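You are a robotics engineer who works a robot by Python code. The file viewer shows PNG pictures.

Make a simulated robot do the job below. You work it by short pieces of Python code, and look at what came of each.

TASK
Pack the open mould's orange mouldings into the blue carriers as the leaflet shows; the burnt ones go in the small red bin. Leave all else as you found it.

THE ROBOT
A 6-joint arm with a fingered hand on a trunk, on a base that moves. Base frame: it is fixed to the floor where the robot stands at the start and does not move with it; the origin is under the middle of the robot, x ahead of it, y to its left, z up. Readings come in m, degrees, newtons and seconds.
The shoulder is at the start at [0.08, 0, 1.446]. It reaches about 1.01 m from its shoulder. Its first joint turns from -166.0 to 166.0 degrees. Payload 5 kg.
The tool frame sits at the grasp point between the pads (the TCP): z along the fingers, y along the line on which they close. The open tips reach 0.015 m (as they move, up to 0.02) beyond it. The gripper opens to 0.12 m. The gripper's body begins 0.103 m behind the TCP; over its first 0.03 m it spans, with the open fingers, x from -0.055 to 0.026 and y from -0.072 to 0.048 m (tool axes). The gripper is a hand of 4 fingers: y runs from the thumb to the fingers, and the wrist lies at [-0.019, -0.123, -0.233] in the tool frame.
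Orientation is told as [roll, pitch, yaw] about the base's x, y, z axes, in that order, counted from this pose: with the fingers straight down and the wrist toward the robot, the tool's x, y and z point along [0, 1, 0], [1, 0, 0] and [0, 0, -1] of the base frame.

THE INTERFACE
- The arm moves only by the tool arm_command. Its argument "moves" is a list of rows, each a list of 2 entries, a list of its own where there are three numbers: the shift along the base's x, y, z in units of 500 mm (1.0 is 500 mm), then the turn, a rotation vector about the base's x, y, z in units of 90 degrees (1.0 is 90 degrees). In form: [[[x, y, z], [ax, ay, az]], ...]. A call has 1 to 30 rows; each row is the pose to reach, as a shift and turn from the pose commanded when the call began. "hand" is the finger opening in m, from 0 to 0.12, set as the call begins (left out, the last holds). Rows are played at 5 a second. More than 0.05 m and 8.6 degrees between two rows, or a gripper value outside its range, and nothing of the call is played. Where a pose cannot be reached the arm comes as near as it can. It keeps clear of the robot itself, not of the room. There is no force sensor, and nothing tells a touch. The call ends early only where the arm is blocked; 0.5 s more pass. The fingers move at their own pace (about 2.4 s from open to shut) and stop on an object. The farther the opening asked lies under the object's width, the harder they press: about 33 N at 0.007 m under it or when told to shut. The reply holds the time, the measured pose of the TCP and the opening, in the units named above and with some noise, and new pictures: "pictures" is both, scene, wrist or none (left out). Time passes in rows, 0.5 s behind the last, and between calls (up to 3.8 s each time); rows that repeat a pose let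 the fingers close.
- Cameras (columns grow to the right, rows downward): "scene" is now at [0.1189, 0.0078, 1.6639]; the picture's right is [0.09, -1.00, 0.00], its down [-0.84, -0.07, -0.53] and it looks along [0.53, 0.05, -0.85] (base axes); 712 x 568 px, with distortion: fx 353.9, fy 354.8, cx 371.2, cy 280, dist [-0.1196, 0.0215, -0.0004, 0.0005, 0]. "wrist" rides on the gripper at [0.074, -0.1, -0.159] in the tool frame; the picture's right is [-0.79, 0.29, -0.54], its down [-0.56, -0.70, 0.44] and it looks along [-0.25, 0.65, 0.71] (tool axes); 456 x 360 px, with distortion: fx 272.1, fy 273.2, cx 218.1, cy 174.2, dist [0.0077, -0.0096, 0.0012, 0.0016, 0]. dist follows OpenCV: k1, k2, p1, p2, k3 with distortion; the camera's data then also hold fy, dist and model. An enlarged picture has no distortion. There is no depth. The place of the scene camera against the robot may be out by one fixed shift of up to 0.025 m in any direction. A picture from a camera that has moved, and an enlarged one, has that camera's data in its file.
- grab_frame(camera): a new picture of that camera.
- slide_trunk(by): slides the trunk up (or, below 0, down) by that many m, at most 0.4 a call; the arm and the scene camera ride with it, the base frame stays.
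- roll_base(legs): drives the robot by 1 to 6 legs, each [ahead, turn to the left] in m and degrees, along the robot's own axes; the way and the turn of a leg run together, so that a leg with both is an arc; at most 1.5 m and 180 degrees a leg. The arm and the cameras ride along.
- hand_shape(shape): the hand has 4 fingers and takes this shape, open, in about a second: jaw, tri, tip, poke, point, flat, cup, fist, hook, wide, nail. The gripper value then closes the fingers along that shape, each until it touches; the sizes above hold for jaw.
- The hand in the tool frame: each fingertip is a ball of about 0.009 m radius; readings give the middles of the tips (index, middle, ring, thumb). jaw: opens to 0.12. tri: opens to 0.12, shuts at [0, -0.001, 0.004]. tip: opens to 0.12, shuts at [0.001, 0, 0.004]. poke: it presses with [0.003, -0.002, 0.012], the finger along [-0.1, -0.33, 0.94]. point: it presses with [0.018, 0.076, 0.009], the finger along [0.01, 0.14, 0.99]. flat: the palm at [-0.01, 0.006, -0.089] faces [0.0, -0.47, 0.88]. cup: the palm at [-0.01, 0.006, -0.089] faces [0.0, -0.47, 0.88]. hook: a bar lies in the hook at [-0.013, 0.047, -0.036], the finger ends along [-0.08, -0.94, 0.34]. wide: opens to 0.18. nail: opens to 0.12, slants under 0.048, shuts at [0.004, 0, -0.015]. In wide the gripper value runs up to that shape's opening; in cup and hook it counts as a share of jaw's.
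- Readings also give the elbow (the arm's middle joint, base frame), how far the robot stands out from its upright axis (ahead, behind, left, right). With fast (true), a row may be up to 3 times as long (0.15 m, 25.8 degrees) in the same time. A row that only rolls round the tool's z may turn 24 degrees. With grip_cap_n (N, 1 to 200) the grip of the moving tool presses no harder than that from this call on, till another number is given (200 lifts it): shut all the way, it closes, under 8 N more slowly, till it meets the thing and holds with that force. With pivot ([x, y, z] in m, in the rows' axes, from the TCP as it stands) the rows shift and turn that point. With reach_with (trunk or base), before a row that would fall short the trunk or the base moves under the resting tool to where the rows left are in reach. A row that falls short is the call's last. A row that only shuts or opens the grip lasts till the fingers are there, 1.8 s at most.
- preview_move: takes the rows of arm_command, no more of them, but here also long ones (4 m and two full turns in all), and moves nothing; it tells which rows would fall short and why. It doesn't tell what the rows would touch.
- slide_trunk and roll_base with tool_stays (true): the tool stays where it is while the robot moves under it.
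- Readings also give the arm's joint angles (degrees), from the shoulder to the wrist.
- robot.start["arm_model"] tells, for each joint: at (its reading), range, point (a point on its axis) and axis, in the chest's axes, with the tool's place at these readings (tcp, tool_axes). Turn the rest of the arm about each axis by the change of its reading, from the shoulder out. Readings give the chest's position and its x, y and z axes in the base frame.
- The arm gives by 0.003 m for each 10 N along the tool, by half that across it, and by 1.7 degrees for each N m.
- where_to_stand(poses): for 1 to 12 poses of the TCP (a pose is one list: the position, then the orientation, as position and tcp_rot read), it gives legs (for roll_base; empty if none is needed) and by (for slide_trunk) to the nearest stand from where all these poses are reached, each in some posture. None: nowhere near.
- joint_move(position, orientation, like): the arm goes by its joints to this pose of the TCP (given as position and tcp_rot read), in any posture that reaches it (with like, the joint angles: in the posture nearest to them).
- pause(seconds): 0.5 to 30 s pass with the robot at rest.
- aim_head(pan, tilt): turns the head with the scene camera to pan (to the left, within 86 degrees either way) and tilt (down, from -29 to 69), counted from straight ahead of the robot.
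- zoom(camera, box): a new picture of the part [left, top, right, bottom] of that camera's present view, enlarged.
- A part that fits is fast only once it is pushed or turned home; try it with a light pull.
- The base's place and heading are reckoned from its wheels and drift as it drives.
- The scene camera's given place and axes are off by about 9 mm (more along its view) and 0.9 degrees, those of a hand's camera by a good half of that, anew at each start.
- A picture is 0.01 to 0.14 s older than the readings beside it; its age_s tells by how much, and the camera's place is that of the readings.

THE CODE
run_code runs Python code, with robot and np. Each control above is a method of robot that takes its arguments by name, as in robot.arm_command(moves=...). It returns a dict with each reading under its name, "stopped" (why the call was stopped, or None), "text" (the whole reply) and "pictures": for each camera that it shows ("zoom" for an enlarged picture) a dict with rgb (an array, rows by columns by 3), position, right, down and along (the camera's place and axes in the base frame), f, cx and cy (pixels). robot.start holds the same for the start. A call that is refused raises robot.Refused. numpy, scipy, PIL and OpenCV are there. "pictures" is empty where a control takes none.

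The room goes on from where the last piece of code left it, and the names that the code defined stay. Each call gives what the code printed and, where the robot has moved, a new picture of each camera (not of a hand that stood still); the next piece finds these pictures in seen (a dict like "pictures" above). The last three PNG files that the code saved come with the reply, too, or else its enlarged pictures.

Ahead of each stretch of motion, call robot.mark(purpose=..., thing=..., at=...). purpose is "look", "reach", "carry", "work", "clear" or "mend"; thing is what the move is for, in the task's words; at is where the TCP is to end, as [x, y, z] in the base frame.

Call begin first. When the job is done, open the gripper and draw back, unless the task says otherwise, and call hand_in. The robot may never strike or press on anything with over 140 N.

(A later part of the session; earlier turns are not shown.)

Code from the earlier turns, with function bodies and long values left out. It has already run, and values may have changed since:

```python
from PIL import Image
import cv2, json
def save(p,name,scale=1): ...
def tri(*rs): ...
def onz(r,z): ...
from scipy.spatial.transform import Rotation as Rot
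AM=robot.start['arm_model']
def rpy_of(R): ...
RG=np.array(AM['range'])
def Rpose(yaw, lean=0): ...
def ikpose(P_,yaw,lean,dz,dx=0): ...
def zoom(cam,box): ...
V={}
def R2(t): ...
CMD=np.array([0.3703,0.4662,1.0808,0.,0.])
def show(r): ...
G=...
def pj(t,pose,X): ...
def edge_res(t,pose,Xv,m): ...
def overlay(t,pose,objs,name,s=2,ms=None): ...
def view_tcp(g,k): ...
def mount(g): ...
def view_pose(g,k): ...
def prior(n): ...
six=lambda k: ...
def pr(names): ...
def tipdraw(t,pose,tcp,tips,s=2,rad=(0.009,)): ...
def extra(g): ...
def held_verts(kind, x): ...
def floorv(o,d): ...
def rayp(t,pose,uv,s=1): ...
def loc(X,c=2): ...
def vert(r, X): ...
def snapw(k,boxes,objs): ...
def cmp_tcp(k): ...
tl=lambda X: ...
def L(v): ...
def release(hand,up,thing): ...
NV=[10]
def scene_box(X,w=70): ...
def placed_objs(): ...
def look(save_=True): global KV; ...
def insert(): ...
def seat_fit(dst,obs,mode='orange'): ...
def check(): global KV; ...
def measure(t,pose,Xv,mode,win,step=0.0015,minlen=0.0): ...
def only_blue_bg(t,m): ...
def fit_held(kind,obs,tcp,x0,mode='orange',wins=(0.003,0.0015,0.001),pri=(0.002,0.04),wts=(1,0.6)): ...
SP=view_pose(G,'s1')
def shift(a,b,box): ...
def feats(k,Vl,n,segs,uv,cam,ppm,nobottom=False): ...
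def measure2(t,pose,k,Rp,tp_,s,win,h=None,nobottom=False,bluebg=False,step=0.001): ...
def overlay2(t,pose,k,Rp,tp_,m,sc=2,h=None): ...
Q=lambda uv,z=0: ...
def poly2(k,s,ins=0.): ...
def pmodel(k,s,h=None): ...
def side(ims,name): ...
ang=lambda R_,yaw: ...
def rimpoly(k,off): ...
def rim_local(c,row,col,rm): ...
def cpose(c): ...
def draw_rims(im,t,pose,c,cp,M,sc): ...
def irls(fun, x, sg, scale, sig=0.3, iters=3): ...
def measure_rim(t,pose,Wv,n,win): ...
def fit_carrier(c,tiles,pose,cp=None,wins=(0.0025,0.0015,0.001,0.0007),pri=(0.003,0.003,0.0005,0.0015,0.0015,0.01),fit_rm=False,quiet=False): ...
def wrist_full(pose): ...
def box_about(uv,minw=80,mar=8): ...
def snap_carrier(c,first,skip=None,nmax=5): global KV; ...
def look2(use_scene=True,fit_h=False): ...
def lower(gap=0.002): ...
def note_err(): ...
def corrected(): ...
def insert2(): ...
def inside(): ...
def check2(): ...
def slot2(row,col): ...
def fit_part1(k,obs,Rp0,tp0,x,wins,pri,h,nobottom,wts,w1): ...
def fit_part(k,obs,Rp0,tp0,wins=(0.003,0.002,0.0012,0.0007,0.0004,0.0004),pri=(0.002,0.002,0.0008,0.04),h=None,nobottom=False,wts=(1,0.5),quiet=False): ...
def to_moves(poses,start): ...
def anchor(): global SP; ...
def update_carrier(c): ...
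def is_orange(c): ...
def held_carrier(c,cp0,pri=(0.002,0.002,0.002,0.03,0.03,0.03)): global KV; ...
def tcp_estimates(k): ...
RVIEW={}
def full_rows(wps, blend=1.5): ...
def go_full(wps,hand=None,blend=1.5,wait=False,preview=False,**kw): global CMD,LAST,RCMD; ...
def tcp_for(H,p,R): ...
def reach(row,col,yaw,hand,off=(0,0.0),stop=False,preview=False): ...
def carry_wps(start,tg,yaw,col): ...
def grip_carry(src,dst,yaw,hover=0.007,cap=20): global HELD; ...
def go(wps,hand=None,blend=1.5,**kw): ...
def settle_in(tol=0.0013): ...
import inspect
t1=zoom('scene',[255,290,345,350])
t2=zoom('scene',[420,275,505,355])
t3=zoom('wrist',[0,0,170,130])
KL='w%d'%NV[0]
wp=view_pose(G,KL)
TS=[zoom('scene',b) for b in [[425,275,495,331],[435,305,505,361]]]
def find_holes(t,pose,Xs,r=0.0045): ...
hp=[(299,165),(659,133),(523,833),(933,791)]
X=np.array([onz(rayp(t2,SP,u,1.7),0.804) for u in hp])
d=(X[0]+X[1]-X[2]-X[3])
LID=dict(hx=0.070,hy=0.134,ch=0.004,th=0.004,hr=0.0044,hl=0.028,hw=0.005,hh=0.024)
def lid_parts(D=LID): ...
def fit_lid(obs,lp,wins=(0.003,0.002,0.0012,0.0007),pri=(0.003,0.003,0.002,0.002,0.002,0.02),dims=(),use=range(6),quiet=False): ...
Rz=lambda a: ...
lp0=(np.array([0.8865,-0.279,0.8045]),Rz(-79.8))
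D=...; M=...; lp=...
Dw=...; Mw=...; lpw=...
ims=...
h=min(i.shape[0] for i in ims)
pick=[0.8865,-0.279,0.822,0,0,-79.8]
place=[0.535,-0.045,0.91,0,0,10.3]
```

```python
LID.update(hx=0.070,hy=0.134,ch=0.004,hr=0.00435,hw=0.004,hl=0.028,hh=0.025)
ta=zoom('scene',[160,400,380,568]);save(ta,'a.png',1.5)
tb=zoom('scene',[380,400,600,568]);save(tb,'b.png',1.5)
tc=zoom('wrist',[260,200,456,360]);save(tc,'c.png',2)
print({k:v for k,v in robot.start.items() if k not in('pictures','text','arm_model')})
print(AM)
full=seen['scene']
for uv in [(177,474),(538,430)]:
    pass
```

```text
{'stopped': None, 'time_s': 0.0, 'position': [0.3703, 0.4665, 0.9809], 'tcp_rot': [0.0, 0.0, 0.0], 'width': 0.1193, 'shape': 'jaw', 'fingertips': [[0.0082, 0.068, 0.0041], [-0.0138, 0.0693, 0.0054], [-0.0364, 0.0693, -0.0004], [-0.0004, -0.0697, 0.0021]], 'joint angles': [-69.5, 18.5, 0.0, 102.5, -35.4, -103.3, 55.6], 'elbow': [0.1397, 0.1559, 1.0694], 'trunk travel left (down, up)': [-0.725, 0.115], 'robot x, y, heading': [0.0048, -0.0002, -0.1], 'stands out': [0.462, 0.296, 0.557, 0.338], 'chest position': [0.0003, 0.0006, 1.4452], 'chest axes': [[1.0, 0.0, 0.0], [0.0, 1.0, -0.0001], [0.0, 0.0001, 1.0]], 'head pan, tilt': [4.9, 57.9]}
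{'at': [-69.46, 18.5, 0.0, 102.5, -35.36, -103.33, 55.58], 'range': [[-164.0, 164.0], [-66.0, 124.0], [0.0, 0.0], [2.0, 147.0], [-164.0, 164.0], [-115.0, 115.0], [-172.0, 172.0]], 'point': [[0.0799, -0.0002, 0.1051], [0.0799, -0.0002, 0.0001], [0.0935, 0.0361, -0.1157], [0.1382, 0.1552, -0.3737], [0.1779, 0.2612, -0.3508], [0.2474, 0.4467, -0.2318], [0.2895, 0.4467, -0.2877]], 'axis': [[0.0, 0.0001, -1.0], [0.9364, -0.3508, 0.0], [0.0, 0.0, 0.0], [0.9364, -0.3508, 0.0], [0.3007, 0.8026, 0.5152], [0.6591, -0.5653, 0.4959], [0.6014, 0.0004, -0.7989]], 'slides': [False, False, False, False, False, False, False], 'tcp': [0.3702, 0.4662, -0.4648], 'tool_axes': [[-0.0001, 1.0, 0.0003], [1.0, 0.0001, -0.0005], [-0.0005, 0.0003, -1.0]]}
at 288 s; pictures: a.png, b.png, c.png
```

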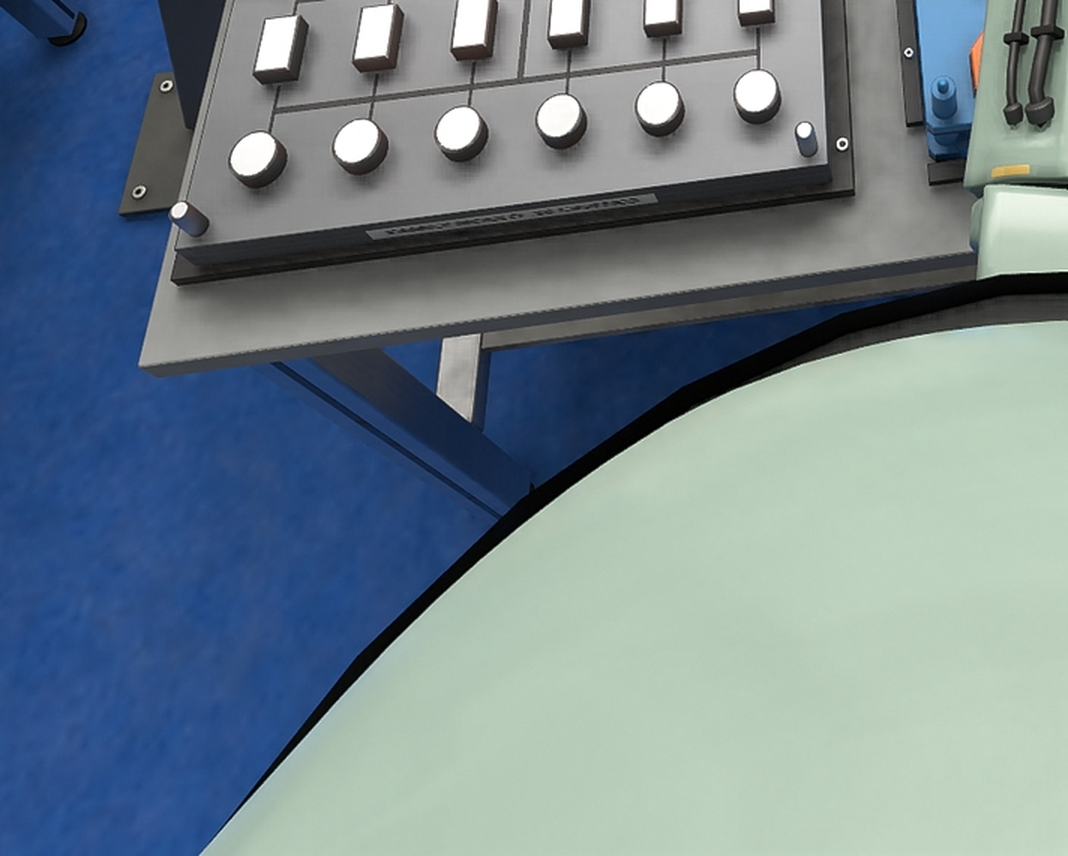

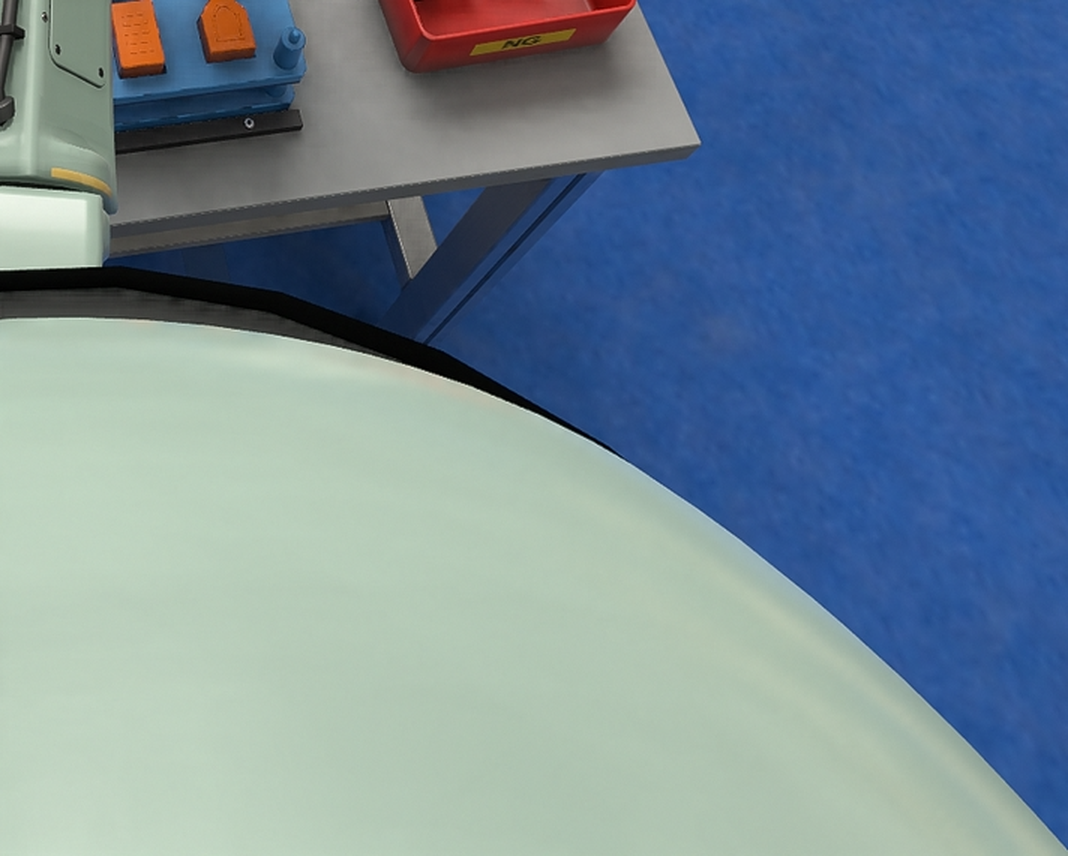

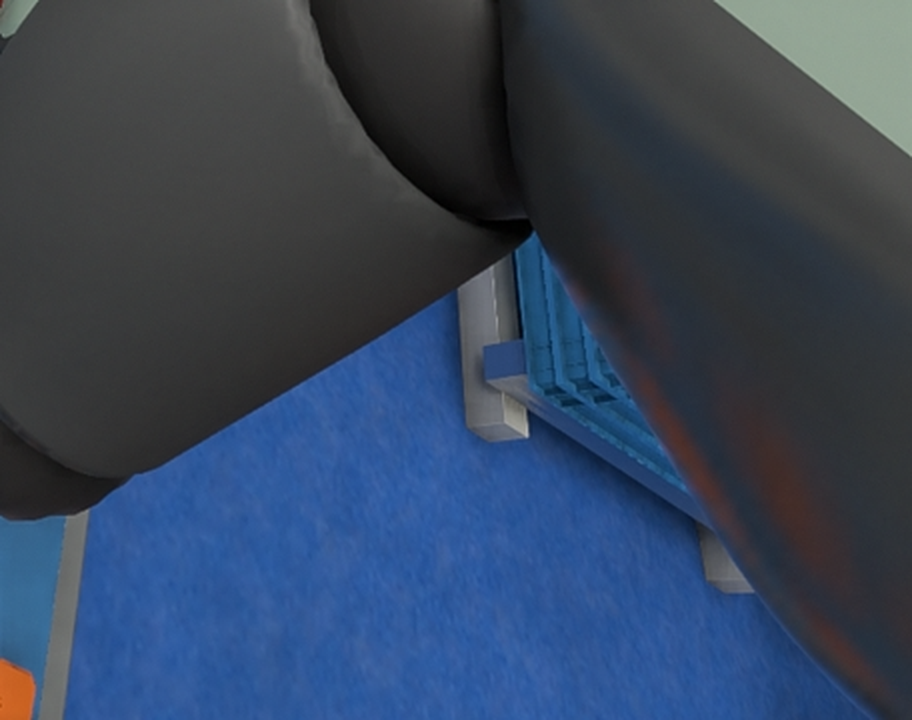

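```python
A=onz(rayp(ta,SP,(139,366),1.5),0.8);B=onz(rayp(tb,SP,(701,144),1.5),0.8);print('corners',A,B)
e=(B-A)/np.linalg.norm(B-A);n=np.array([-e[1],e[0],0]);print('e',e,'n',n,'dist of origin',(A@n))
def loc(X): return np.array([(X-A)@n,(X-A)@e,X[2]]).round(3)
# left leg inner front edge
for z in (0.75,0.6,0.4,0.25,0.15,0): 
    print(z,'Lleg top',loc(onz(rayp(ta,SP,(318,358),1.5),z)),'Lleg low',loc(onz(rayp(ta,SP,(527,497),1.5),z)),'rail/leg',loc(onz(rayp(ta,SP,(474,420),1.5),z)),'shelf',loc(onz(rayp(ta,SP,(492,348),1.5),z)),'Rrail',loc(onz(rayp(tb,SP,(412,280),1.5),z)),'Rshelf',loc(onz(rayp(tb,SP,(383,217),1.5),z)))
lift=[0.885,-0.279,0.86];pk=[0.885,-0.279,0.822]
for dz in (0,-0.05,-0.1,-0.15,-0.2,-0.25,-0.3,-0.35):
    row=[]
    for dx in (0,0.04,0.06,0.08,0.1,0.12):
        a=ikpose(pk,-79.8,0,dz,dx);b=ikpose([0.535,-0.045,0.905],10.3,0,dz,dx);c=ikpose([0.535,-0.045,0.94],10.3,0,dz,dx)
        row.append('%4d/%3d %4d %4d'%(a[1],a[0][3],b[1],c[1]))
    print('%5.2f'%dz,' | '.join(row))
print(ikpose([0.535,-0.045,0.905],10.3,0,-0.2,0.08))
```

```text
corners [0.3    0.5248 0.8   ] [ 0.4833 -0.4561  0.8   ]
e [ 0.1837 -0.983   0.    ] n [0.983  0.1837 0.    ] dist of origin 0.391312489909393
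0.75 Lleg top [0.005 0.084 0.75 ] Lleg low [-0.085  0.219  0.75 ] rail/leg [-0.042  0.183  0.75 ] shelf [-0.003  0.19   0.75 ] Rrail [-0.043  0.798  0.75 ] Rshelf [-0.004  0.791  0.75 ]
0.6 Lleg top [0.045 0.028 0.6  ] Lleg low [-0.058  0.182  0.6  ] rail/leg [-0.008  0.142  0.6  ] shelf [0.036 0.149 0.6  ] Rrail [-0.01   0.845  0.6  ] Rshelf [0.035 0.838 0.6  ]
0.4 Lleg top [ 0.099 -0.047  0.4  ] Lleg low [-0.021  0.133  0.4  ] rail/leg [0.037 0.086 0.4  ] shelf [0.088 0.095 0.4  ] Rrail [0.035 0.909 0.4  ] Rshelf [0.087 0.9   0.4  ]
0.25 Lleg top [ 0.139 -0.102  0.25 ] Lleg low [0.006 0.097 0.25 ] rail/leg [0.071 0.045 0.25 ] shelf [0.127 0.054 0.25 ] Rrail [0.068 0.956 0.25 ] Rshelf [0.127 0.946 0.25 ]
0.15 Lleg top [ 0.166 -0.14   0.15 ] Lleg low [0.024 0.073 0.15 ] rail/leg [0.093 0.017 0.15 ] shelf [0.154 0.027 0.15 ] Rrail [0.091 0.988 0.15 ] Rshelf [0.153 0.977 0.15 ]
0 Lleg top [ 0.207 -0.196 -0.   ] Lleg low [0.052 0.036 0.   ] rail/leg [ 0.127 -0.025  0.   ] shelf [ 0.193 -0.013  0.   ] Rrail [0.124 1.035 0.   ] Rshelf [0.192 1.024 0.   ]
 0.00  -99/ 11   30   26 |  -99/ 11   25   20 |  -99/ 11   22   18 |  -99/ 11   20   15 |  -99/ 11   18   13 |  -99/ 11   16   11
-0.05  -99/ 11   24   20 |  -99/ 11   19   15 |  -99/ 11   16   12 |  -99/ 11   14    9 |  -99/ 11   11    7 |   23/ 25    9    4
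-0.10  -99/ 11   18   11 |  -99/ 11   13   10 |  -99/ 11   10    7 |  -99/ 11    8    4 |   27/ 29    5    2 |   39/ 42    3    0
-0.15  -99/ 11    9    2 |  -99/ 11    7    0 |  -99/ 11    6    0 |   27/ 29    3   -1 |   35/ 42    0   -2 |   32/ 51   -1   -5
-0.20  -99/ 11    0   -5 |  -99/ 11   -2   -9 |   22/ 24   -3  -10 |   33/ 40   -4  -12 |   29/ 50   -6  -14 |   26/ 58   -7  -15
-0.25  -99/ 11   -8  -14 |  -99/ 11  -12  -18 |   31/ 35  -14  -20 |   27/ 46  -15  -23 |   23/ 55  -17  -25 |   20/ 62  -19  -27
-0.30  -99/ 11  -16  -22 |   21/ 23  -21  -27 |   26/ 40  -23  -29 |   21/ 50  -25  -32 |   18/ 58  -28  -34 |   15/ 65  -30  -37
-0.35  -99/ 11  -24  -28 |   26/ 28  -29  -34 |   21/ 43  -31  -36 |   17/ 52  -34  -39 |   14/ 60  -37  -41 |   11/ 67  -39  -43
(array([  18.5747,    7.5586,    0.    ,  147.2781,   19.5861, -119.9306,  -13.7056]), np.float64(-4.930638394717292))
at 288 s; pictures: none, as the robot has not moved
```

```python
LP=(np.array([0.8851,-0.2788,0.8055]),Rz(-79.8))
print(ikpose([0.77,-0.279,1.062],-79.8,0,0.1,0),ikpose([0.885,-0.279,0.8235],-79.8,0,-0.1,0.115))
robot.mark(purpose='reach',thing='lid',at=[0.885,-0.279,0.8235])
go([[0.585,-0.1253,0.93,CMD[3],0,0.03],[0.615,-0.15,0.965,-81,0,0.04]])
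r=robot.hand_shape(shape='tri');LAST=r;show(r)
go([[0.77,-0.279,1.062,-79.8,0,0.04]],hand=0.03)
print(LAST['stands out'],LAST['fingertips'])
```

```text
(array([ 14.0039,  47.5886,   0.    ,  48.1819, -33.8244, -80.4973,  66.9386]), np.float64(34.50273647807846)) (array([ 14.0039,  48.3515,   0.    ,  40.2131, -34.7239, -74.5396,  71.0926]), np.float64(38.21308791446717))
t 289.3 pos [0.6145, -0.1493, 0.9667] rot [-0.1, 0.3, -81.1] err mm [-0.5  0.7  1.7] w 0.0348 tips [0.0008, 0.0261, 0.0053] [-0.0002, -0.027, 0.0025] q [3.8, 17.2, 0.0, 84.5, -35.7, -92.0, 72.9] chest [0.0003, 0.0003, 1.5457] 
t 290.2 pos [0.6147, -0.1492, 0.9665] rot [-0.1, 0.2, -81.1] err mm [-0.3  0.8  1.5] w 0.1121 tips [0.0116, 0.0667, 0.0057] [0.0002, -0.0689, 0.0037] q [3.8, 17.2, 0.0, 84.5, -35.8, -91.9, 72.9] chest [0.0006, 0.0001, 1.5457] 
t 292.8 pos [0.7689, -0.2809, 1.0621] rot [-0.1, 0.1, -79.6] err mm [-1.1 -1.9  0.1] w 0.0309 tips [0.011, 0.0231, 0.0057] [-0.0007, -0.0237, 0.0031] q [14.1, 47.4, 0.0, 48.4, -33.7, -80.4, 66.6] chest [0.0003, 0.0001, 1.5457] 
[0.837, 0.296, 0.338, 0.354] [[0.011, 0.0231, 0.0057], [-0.0115, 0.0237, 0.0042], [-0.0333, -0.0083, -0.0663], [-0.0007, -0.0237, 0.0031]]
at 293 s; pictures: scene, wrist
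```

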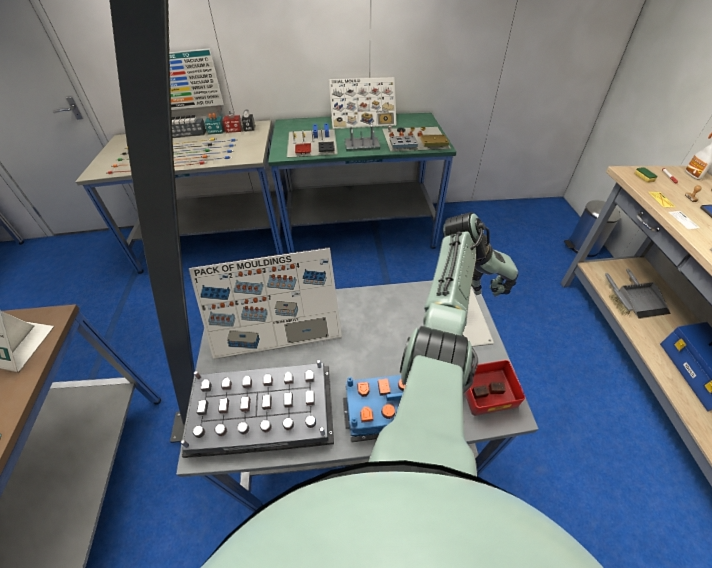

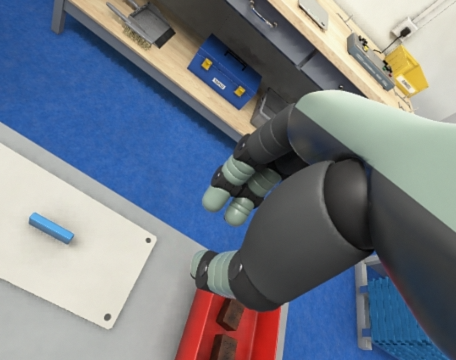

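```python
anchor();SP_A=(SP[0].copy(),SP[1].copy())
REF={n:zoom('scene',b) for n,b in dict(mL=[170,385,275,480],mR=[255,355,360,460],cL=[335,365,415,445],bin=[450,350,545,440],far=[330,270,480,360]).items()}
save(REF['mR'],'a.png',1.5);save(REF['cL'],'b.png',1.5)
KA='w%d'%NV[0];NV[0]+=1
snapw(KA,[[0,180,170,340]],[])
lpa,_,Ma=fit_lid([(t,view_pose(G,KA)) for t in V[KA]],LP,pri=(0.004,0.004,0.003,0.005,0.005,0.02),wins=(0.005,0.003,0.002,0.001))
robot.mark(purpose='reach',thing='lid',at=[0.885,-0.279,0.8235])
r=robot.roll_base(legs=[[0.115,0]]);LAST=r;print(r['text'])
```

```text
scene cam moved [-0.03 -0.09  2.72] reported [-0.1 -0.3  2.8] 1
 lid n [(0, 109), (2, 16), (4, 16), (5, 88)] med 0.116 at [ 0.8855 -0.279   0.8056] [ -0.03   0.5  -79.92] {} sd [0.13 0.13 0.46]
time_s: 293.9
position: [0.8894, -0.2821, 1.0605]
tcp_rot: [-0.4, 0.2, -79.9]
width: 0.027
shape: tri
fingertips: [[0.0104, 0.0227, 0.0051], [-0.0112, 0.0236, 0.0046], [-0.0333, -0.0083, -0.0663], [-0.0005, -0.0245, 0.0037]]
joint angles: [14.1, 47.5, 0.0, 48.2, -33.8, -80.5, 66.7]
elbow: [0.5162, -0.0815, 1.2972]
trunk travel left (down, up): [-0.826, 0.014]
robot x, y, heading: [0.1153, 0.0042, -0.0]
stands out: [0.841, 0.296, 0.338, 0.353]
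chest position: [0.1233, -0.0001, 1.5456]
chest axes: [[1.0, -0.0024, -0.0031], [0.0024, 1.0, 0.0001], [0.0031, -0.0001, 1.0]]
head pan, tilt: [3.0, 46.9]
at 294 s; pictures: scene, wrist, a.png, b.png
```

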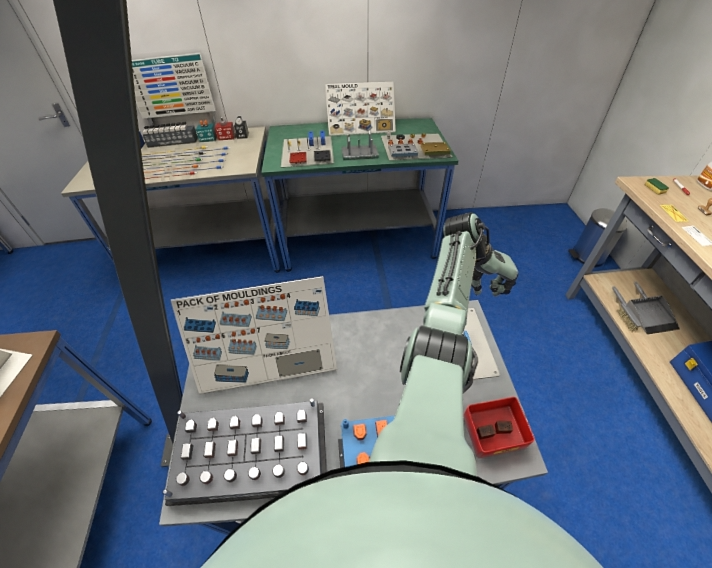

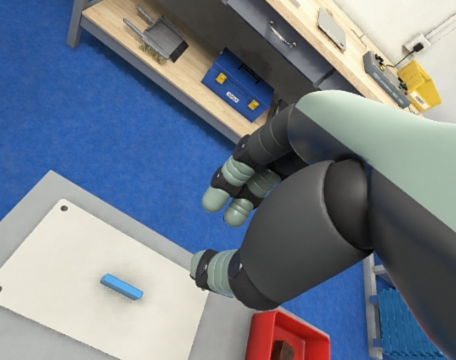

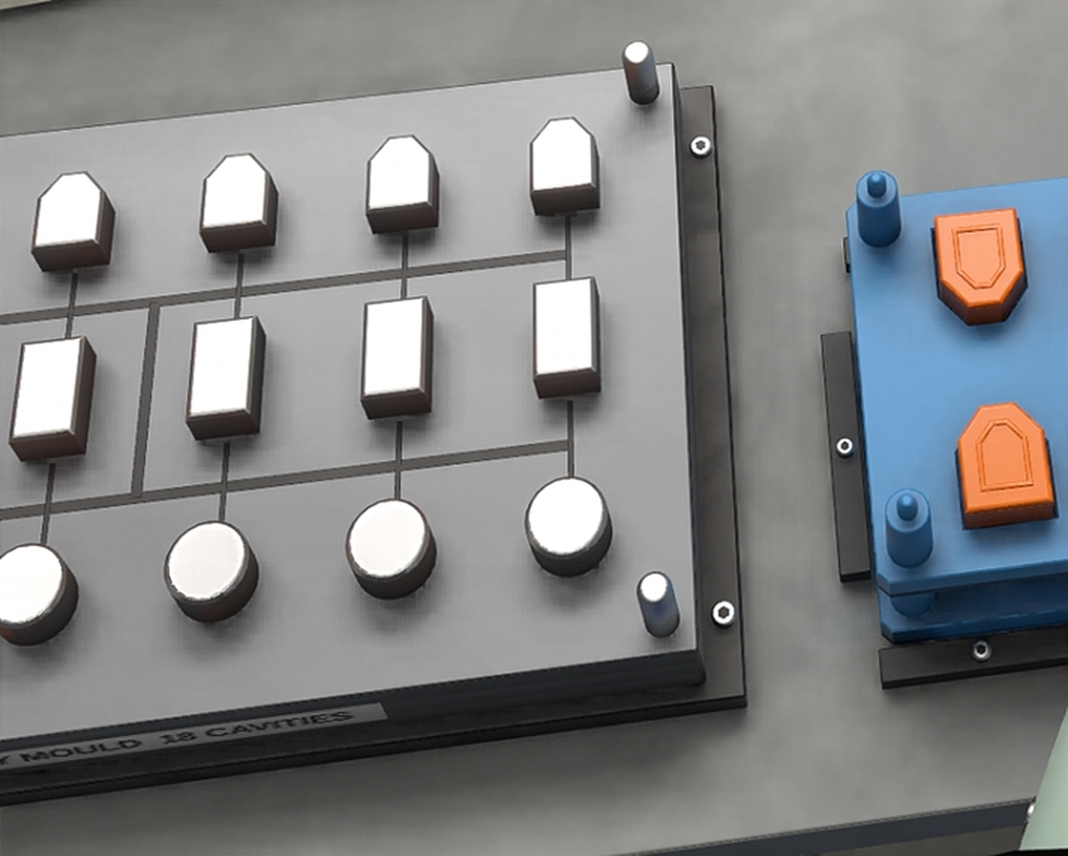

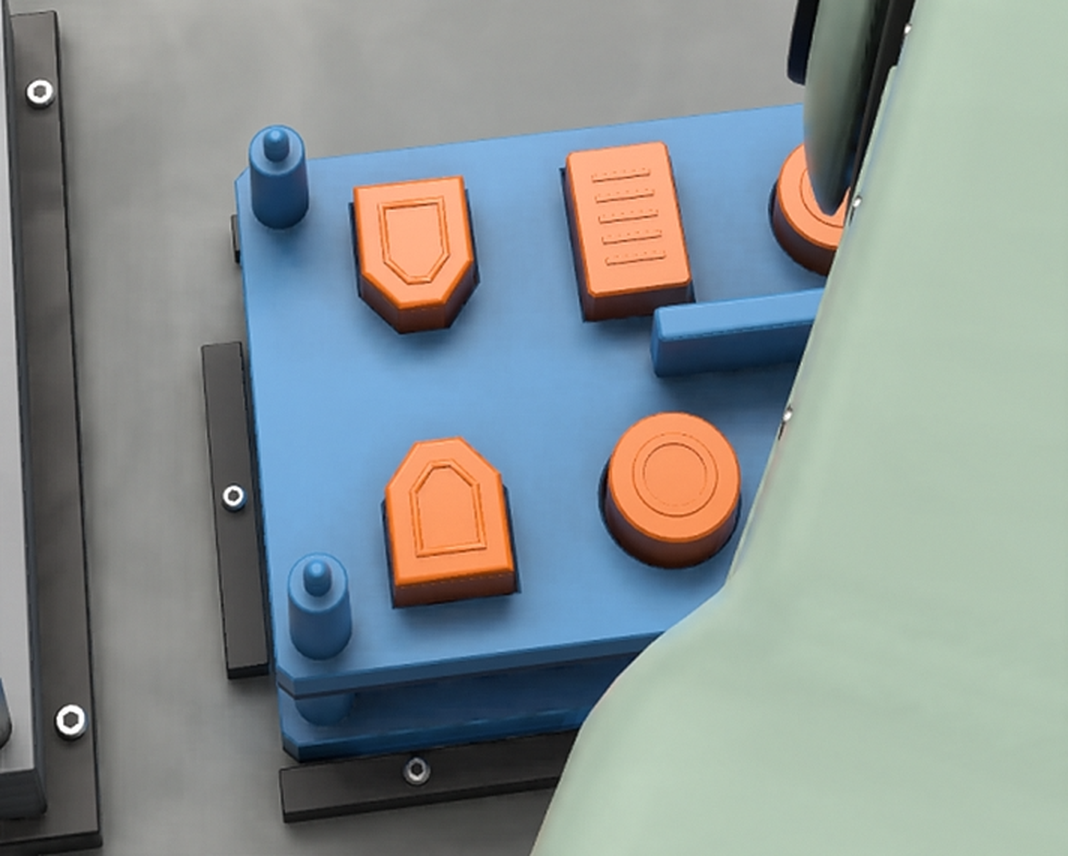

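```python
r=robot.slide_trunk(by=-0.2);LAST=r;print(r['text'])
```

```text
time_s: 296.9
position: [0.8877, -0.2806, 0.8634]
tcp_rot: [-0.1, 0.0, -79.8]
width: 0.027
shape: tri
fingertips: [[0.0104, 0.0227, 0.0051], [-0.0112, 0.0236, 0.0046], [-0.0333, -0.0083, -0.0663], [-0.0005, -0.0245, 0.0037]]
joint angles: [14.1, 47.4, 0.0, 48.3, -33.7, -80.4, 66.8]
elbow: [0.516, -0.0783, 1.0999]
trunk travel left (down, up): [-0.626, 0.214]
robot x, y, heading: [0.1152, 0.0042, -0.0]
stands out: [0.838, 0.296, 0.338, 0.353]
chest position: [0.1186, 0.0, 1.3475]
chest axes: [[1.0, -0.0024, 0.0001], [0.0024, 1.0, 0.0], [-0.0001, 0.0, 1.0]]
head pan, tilt: [3.0, 46.9]
at 297 s; pictures: scene, wrist
```

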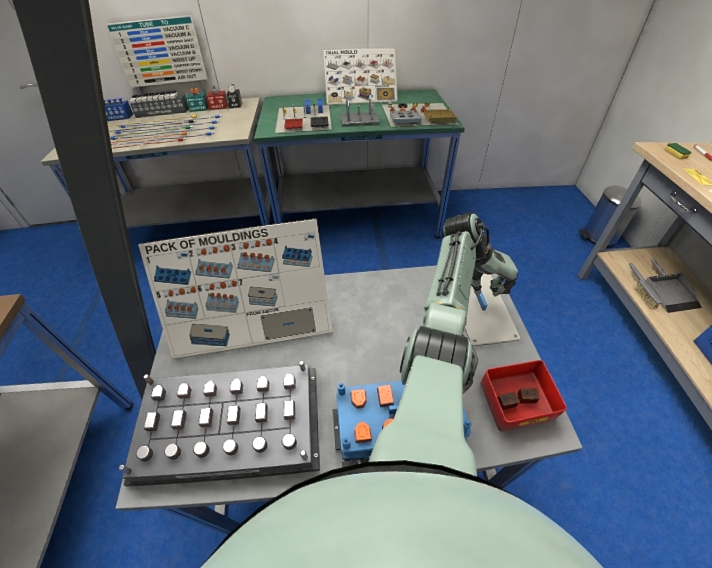

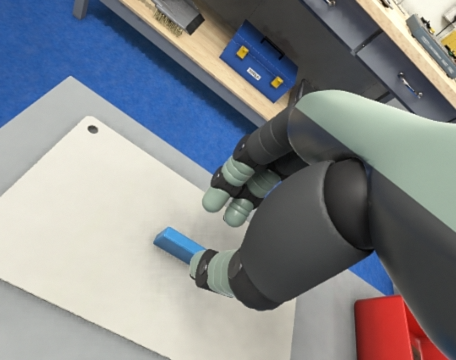

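```python
CMD=np.array([0.8887,-0.2778,0.864,-79.66,0.]);RCMD=Rpose(CMD[3],0)
LBOX=[[40,100,150,187],[130,200,240,287],[0,180,130,360],[130,120,330,278],[200,260,327,360]]
def see_lid(lp_guess,pri=(0.004,0.004,0.003,0.01,0.01,0.02),wins=(0.006,0.004,0.002,0.0012,0.0007),boxes=LBOX,name='a.png',inhand=False,dims=(),use=range(6)):
    global KV
    KV='w%d'%NV[0];NV[0]+=1;RVIEW[KV]=RCMD.copy()
    snapw(KV,boxes,[]);pose=view_pose(G,KV);tcp=view_tcp(G,KV)
    if inhand: lp_guess=(tcp[0]+tcp[1]@lp_guess[0],tcp[1]@lp_guess[1])
    lp,D,M=fit_lid([(t,pose) for t in V[KV]],lp_guess,pri=pri,wins=wins,dims=dims,use=use)
    ims=[overlay(t,pose,[lp[0]+v@lp[1].T for v,_ in lid_parts(D)],None,1.1,[m for tt,_,_,m in M if tt is t]) for t in V[KV]]
    H_=max(i.shape[0] for i in ims);W_=max(i.shape[1] for i in ims);cv=np.zeros((2*H_,3*W_,3),'uint8')
    for j,i in enumerate(ims[:6]): cv[(j//3)*H_:(j//3)*H_+i.shape[0],(j%3)*W_:(j%3)*W_+i.shape[1]]=i
    Image.fromarray(cv).save(name)
    h=((lp[0]-tcp[0])@tcp[1],tcp[1].T@lp[1])
    print(' in hand',(h[0]*1000).round(2),'tcp',tcp[0].round(4),rpy_of(tcp[1]).round(2),'tcp-cmd',((tcp[0]-CMD[:3])*1000).round(1))
    return h,lp,tcp
h,lpn,tcp=see_lid(LP,dims=('hw','hl','hh'))
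print({n:(e[0].round(4),rpy_of(e[1]).round(2)) for n,e in tcp_estimates(KV).items()})
tz=zoom('scene',[455,265,535,345]);save(tz,'b.png',1.3)
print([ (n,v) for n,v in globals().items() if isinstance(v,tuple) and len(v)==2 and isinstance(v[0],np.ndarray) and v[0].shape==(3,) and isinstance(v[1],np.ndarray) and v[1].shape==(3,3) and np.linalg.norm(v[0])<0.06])
```

```text
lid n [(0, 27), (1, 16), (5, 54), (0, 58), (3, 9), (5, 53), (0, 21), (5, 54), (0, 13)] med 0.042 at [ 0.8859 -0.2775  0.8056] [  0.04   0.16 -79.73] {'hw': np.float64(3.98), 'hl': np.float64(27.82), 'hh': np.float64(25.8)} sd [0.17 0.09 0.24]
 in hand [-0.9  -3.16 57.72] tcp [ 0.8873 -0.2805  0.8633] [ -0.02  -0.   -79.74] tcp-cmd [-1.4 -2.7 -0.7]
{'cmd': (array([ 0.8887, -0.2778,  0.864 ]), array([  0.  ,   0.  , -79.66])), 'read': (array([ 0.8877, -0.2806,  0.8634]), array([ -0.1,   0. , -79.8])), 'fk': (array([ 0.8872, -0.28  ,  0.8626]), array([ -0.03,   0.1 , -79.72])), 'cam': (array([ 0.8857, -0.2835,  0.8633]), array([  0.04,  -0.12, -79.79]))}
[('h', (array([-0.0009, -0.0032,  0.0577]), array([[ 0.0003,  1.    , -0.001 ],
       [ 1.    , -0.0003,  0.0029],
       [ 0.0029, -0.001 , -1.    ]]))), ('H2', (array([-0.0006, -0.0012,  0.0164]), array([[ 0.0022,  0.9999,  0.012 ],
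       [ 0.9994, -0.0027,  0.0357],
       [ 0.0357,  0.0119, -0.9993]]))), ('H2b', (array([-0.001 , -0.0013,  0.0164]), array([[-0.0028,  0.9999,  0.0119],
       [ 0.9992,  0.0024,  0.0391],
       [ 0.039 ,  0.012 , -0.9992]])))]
at 297 s; pictures: a.png, b.png
```

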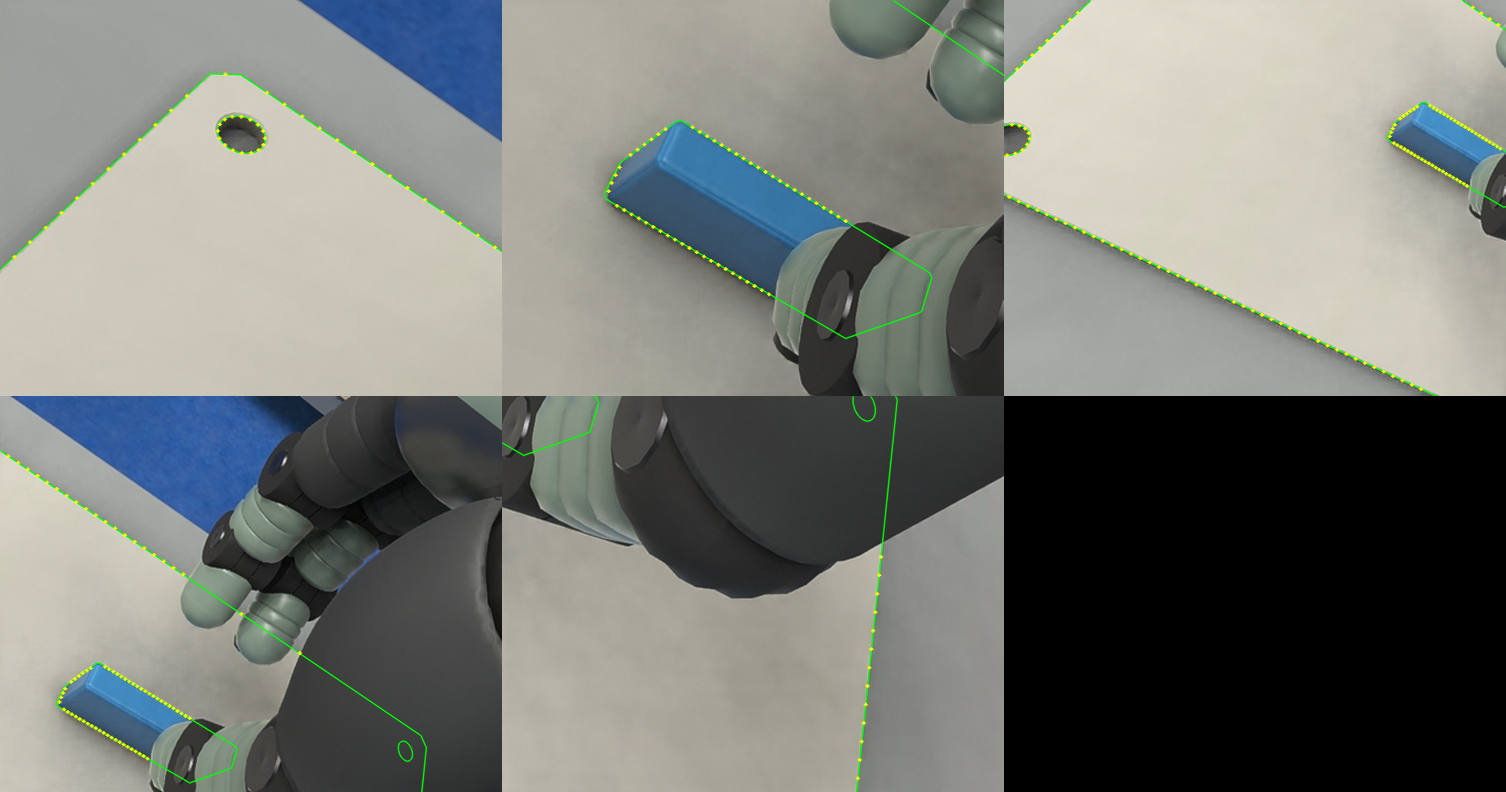

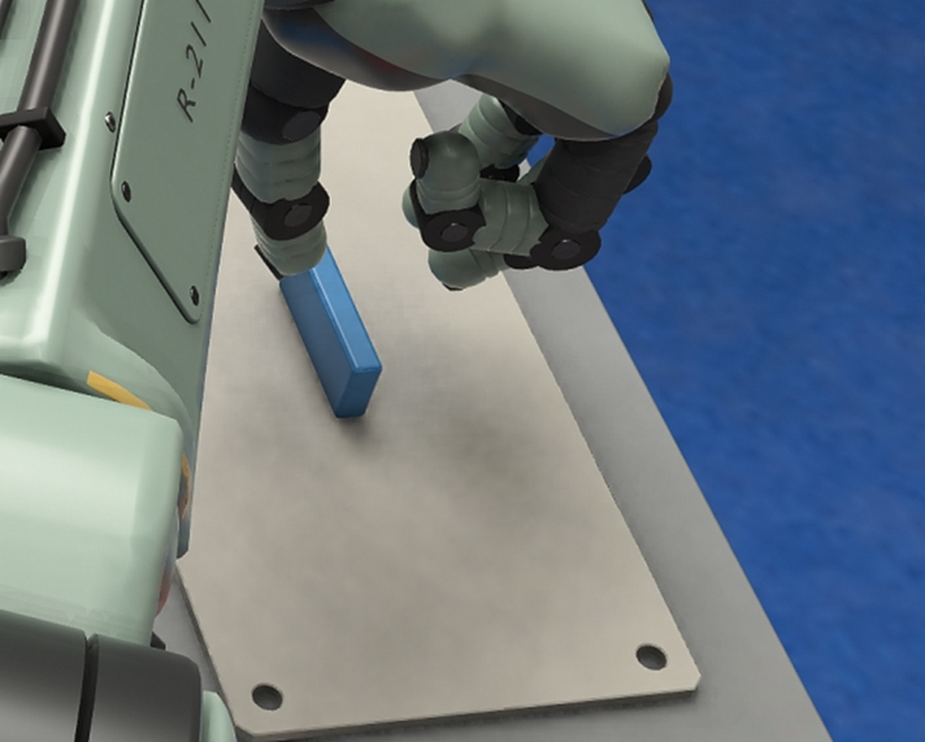

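```python
d=RCMD@(h[0]-np.array([-0.0003,-0.0012,0.018]));tgt=CMD[:3]+d;print(tgt)
robot.mark(purpose='reach',thing='lid',at=L(tgt))
go_full([(np.r_[tgt[:2],CMD[2]-0.015],RCMD,0.015),(tgt,RCMD,0.012)])
h1,lp1,tcp=see_lid(lpn,pri=(0.002,0.002,0.002,0.005,0.005,0.01),wins=(0.003,0.002,0.0012,0.0007))
LID.update(hh=0.026)
```

```text
[ 0.8878 -0.276   0.8243]
t 298.3 pos [0.8863, -0.2808, 0.8223] rot [-0.1, 0.0, -79.8] err mm [-1.5 -4.8 -2. ] w 0.027 tips [0.0104, 0.0227, 0.0051] [-0.0005, -0.0245, 0.0037] q [14.0, 47.7, 0.0, 41.1, -34.6, -74.7, 70.8] chest [0.119, 0.0, 1.3475] 
 lid n [(0, 13), (1, 5), (5, 55), (0, 45), (3, 6), (5, 31), (0, 16), (5, 59)] med 0.059 at [ 0.886  -0.278   0.8066] [ -0.1    0.4  -79.78] {} sd [0.11 0.12 0.23]
 in hand [ 0.08 -1.68 16.73] tcp [ 0.8862 -0.2796  0.8233] [ -0.03  -0.01 -79.75] tcp-cmd [-1.5 -3.6 -1. ]
at 298 s; pictures: scene, wrist, a.png
```

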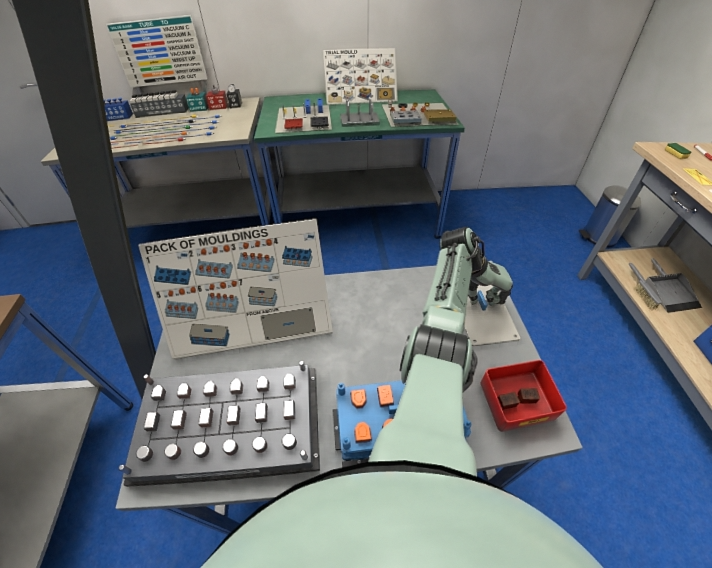

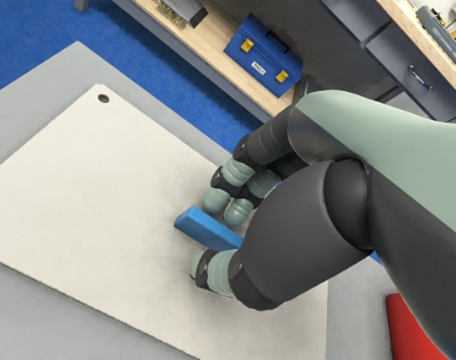

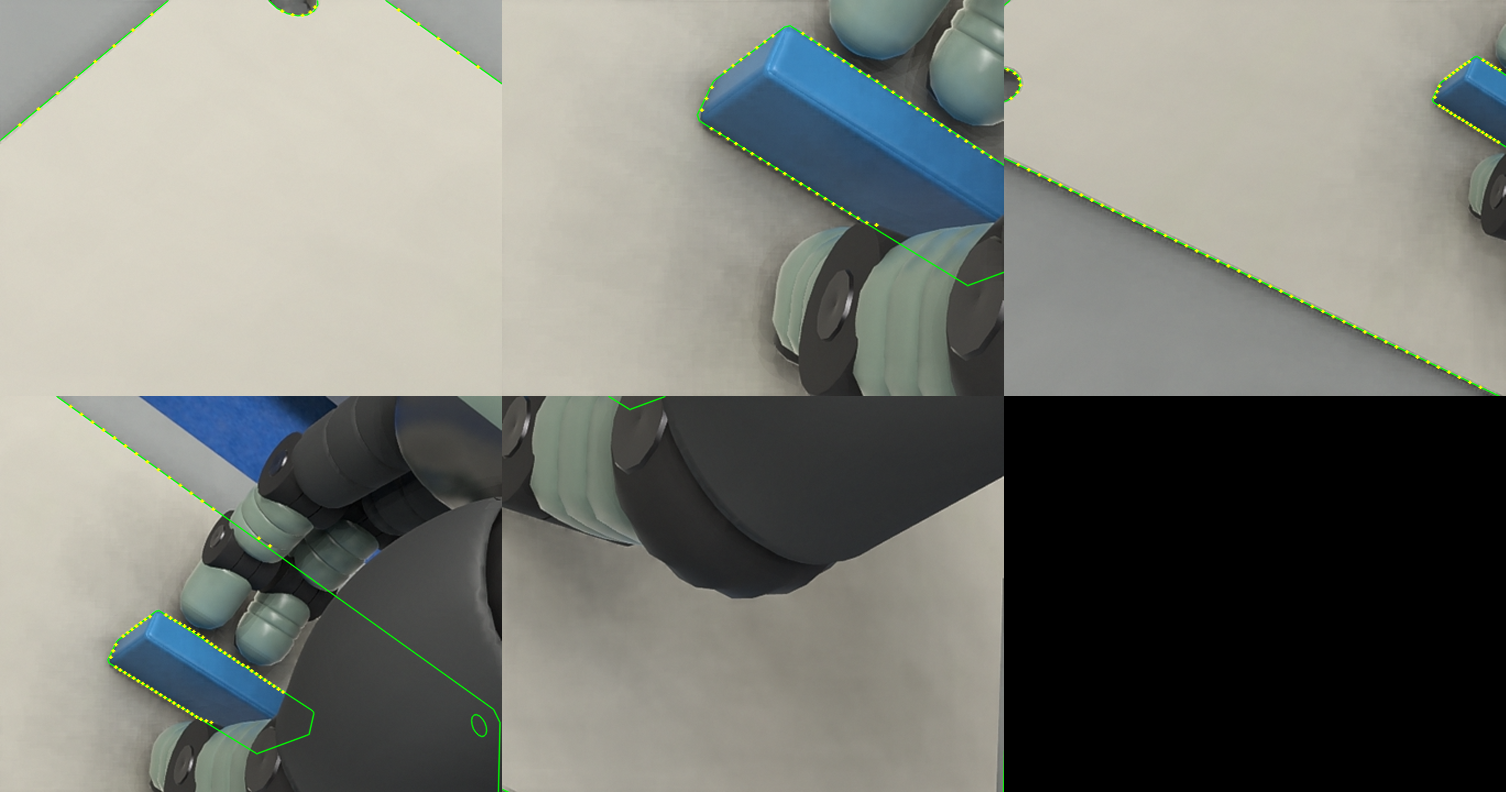

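```python
robot.mark(purpose='carry',thing='lid',at=[0.535,-0.0454,0.912])
go_full([(CMD[:3]+[0,0,0.008],RCMD,0.008),(CMD[:3]+[0,0,0.03],RCMD,0.015)],hand=0,wait=True,grip_cap_n=30)
LBOX=[[50,70,160,157],[140,180,250,267],[0,170,130,360],[130,100,330,258],[240,260,366,360],[0,90,130,193]]
HL,lp2,tcp=see_lid(h1,inhand=True,pri=(0.002,0.002,0.002,0.03,0.03,0.02),wins=(0.006,0.004,0.002,0.0012,0.0007),boxes=LBOX)
print(HL[1].round(4),LAST['fingertips'])
```

```text
t 300.7 pos [0.8859, -0.2813, 0.8521] rot [-0.2, 0.1, -79.8] err mm [-1.9 -5.3 -2.2] w 0.0028 tips [0.0118, 0.01, 0.0053] [0.0006, -0.0129, 0.0033] q [14.0, 47.2, 0.0, 47.0, -33.9, -79.2, 67.7] chest [0.1188, -0.0001, 1.3471] 
 lid n [(0, 22), (1, 16), (5, 45), (0, 48), (3, 4), (5, 34), (0, 22), (5, 42), (0, 17), (0, 25), (1, 16)] med 0.067 at [ 0.8864 -0.2781  0.8354] [ -0.2    1.37 -78.84] {} sd [0.09 0.1  0.13]
 in hand [ 0.17 -1.44 17.28] tcp [ 0.8865 -0.2795  0.8527] [ -0.06   0.01 -79.73] tcp-cmd [-1.2 -3.6 -1.6]
[[ 0.0155  0.9999  0.0028]
 [ 0.9996 -0.0156  0.0235]
 [ 0.0236  0.0024 -0.9997]] [[0.0118, 0.01, 0.0053], [-0.0118, 0.0104, 0.0047], [-0.0323, -0.0066, -0.0768], [0.0006, -0.0129, 0.0033]]
at 301 s; pictures: scene, wrist, a.png
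```

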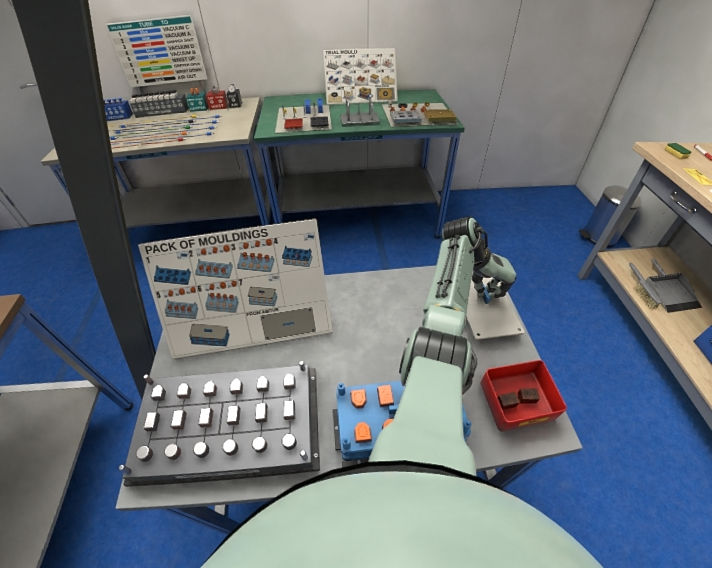

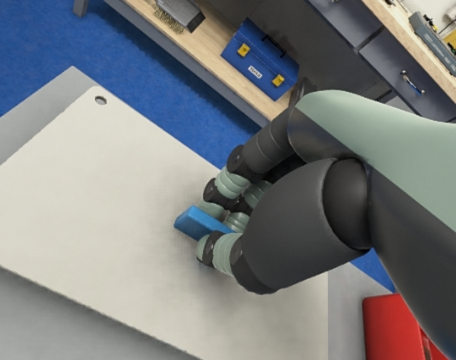

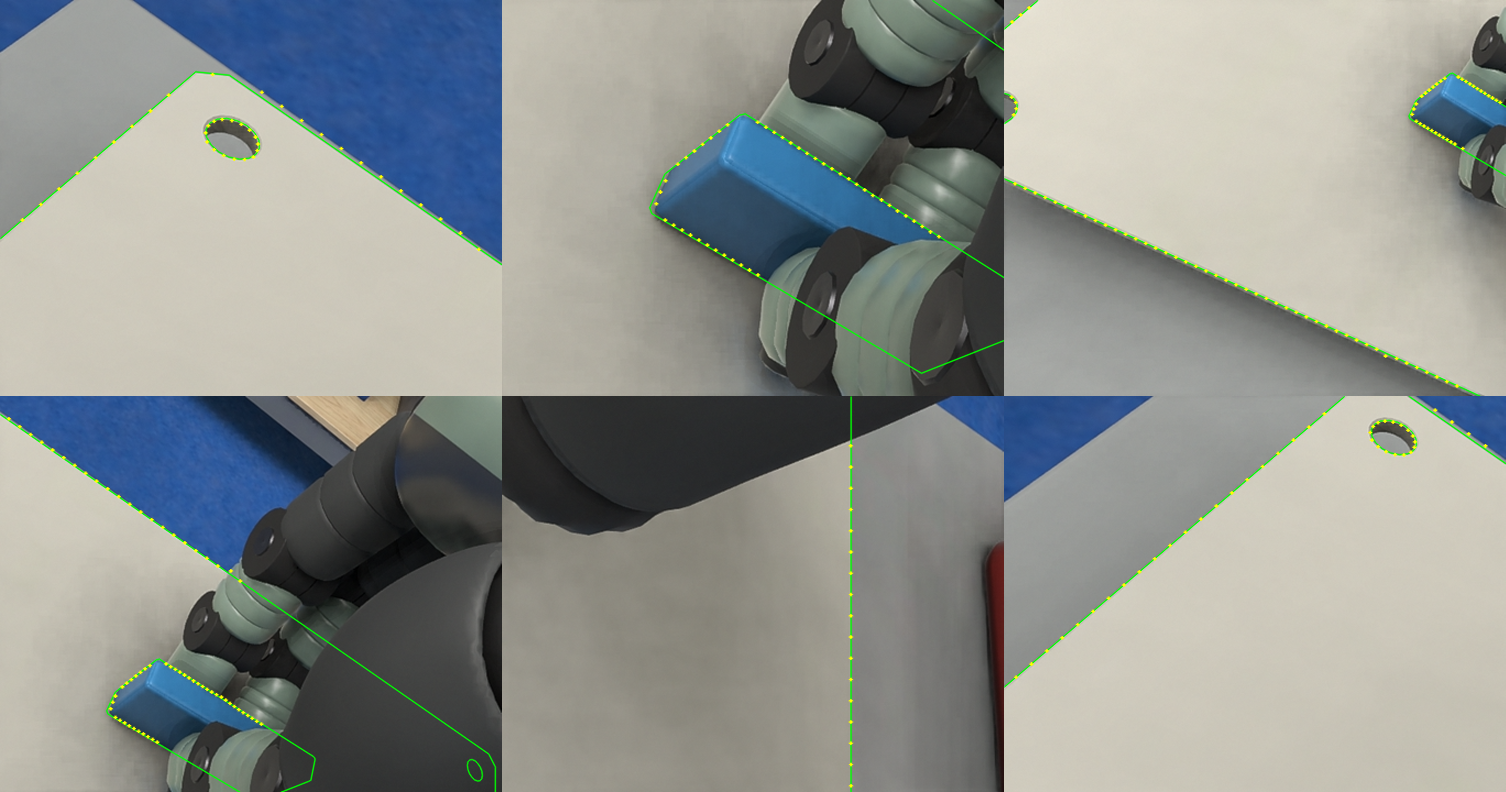

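```python
c0=np.array(LAST['chest position'])
r=robot.slide_trunk(by=0.09);LAST=r;print(r['text'])
CMD[2]+=r['chest position'][2]-c0[2];print(CMD)
NEW={n:zoom('scene',b) for n,b in dict(mL=[130,385,255,500],mR=[245,370,355,490],cL=[325,385,415,470],bin=[460,370,575,480],lid=[450,270,550,355]).items()}
save(NEW['mR'],'a.png',1.5);save(NEW['cL'],'b.png',1.5);save(NEW['lid'],'c.png',1.3)
```

```text
time_s: 302.3
position: [0.886, -0.2811, 0.9425]
tcp_rot: [-0.2, 0.1, -79.8]
width: 0.0029
shape: tri
fingertips: [[0.0118, 0.01, 0.0053], [-0.0118, 0.0104, 0.0047], [-0.0337, -0.005, -0.0768], [0.0006, -0.0129, 0.0033]]
joint angles: [14.0, 47.1, 0.0, 47.1, -33.9, -79.2, 67.7]
elbow: [0.5154, -0.0796, 1.187]
trunk travel left (down, up): [-0.716, 0.124]
robot x, y, heading: [0.1152, 0.0042, -0.0]
stands out: [0.837, 0.296, 0.338, 0.342]
chest position: [0.1196, -0.0011, 1.4379]
chest axes: [[1.0, -0.0024, -0.0006], [0.0024, 1.0, 0.0002], [0.0006, -0.0002, 1.0]]
head pan, tilt: [3.0, 46.9]
[  0.8878  -0.276    0.9451 -79.66     0.    ]
at 302 s; pictures: scene, wrist, a.png, b.png, c.png
```

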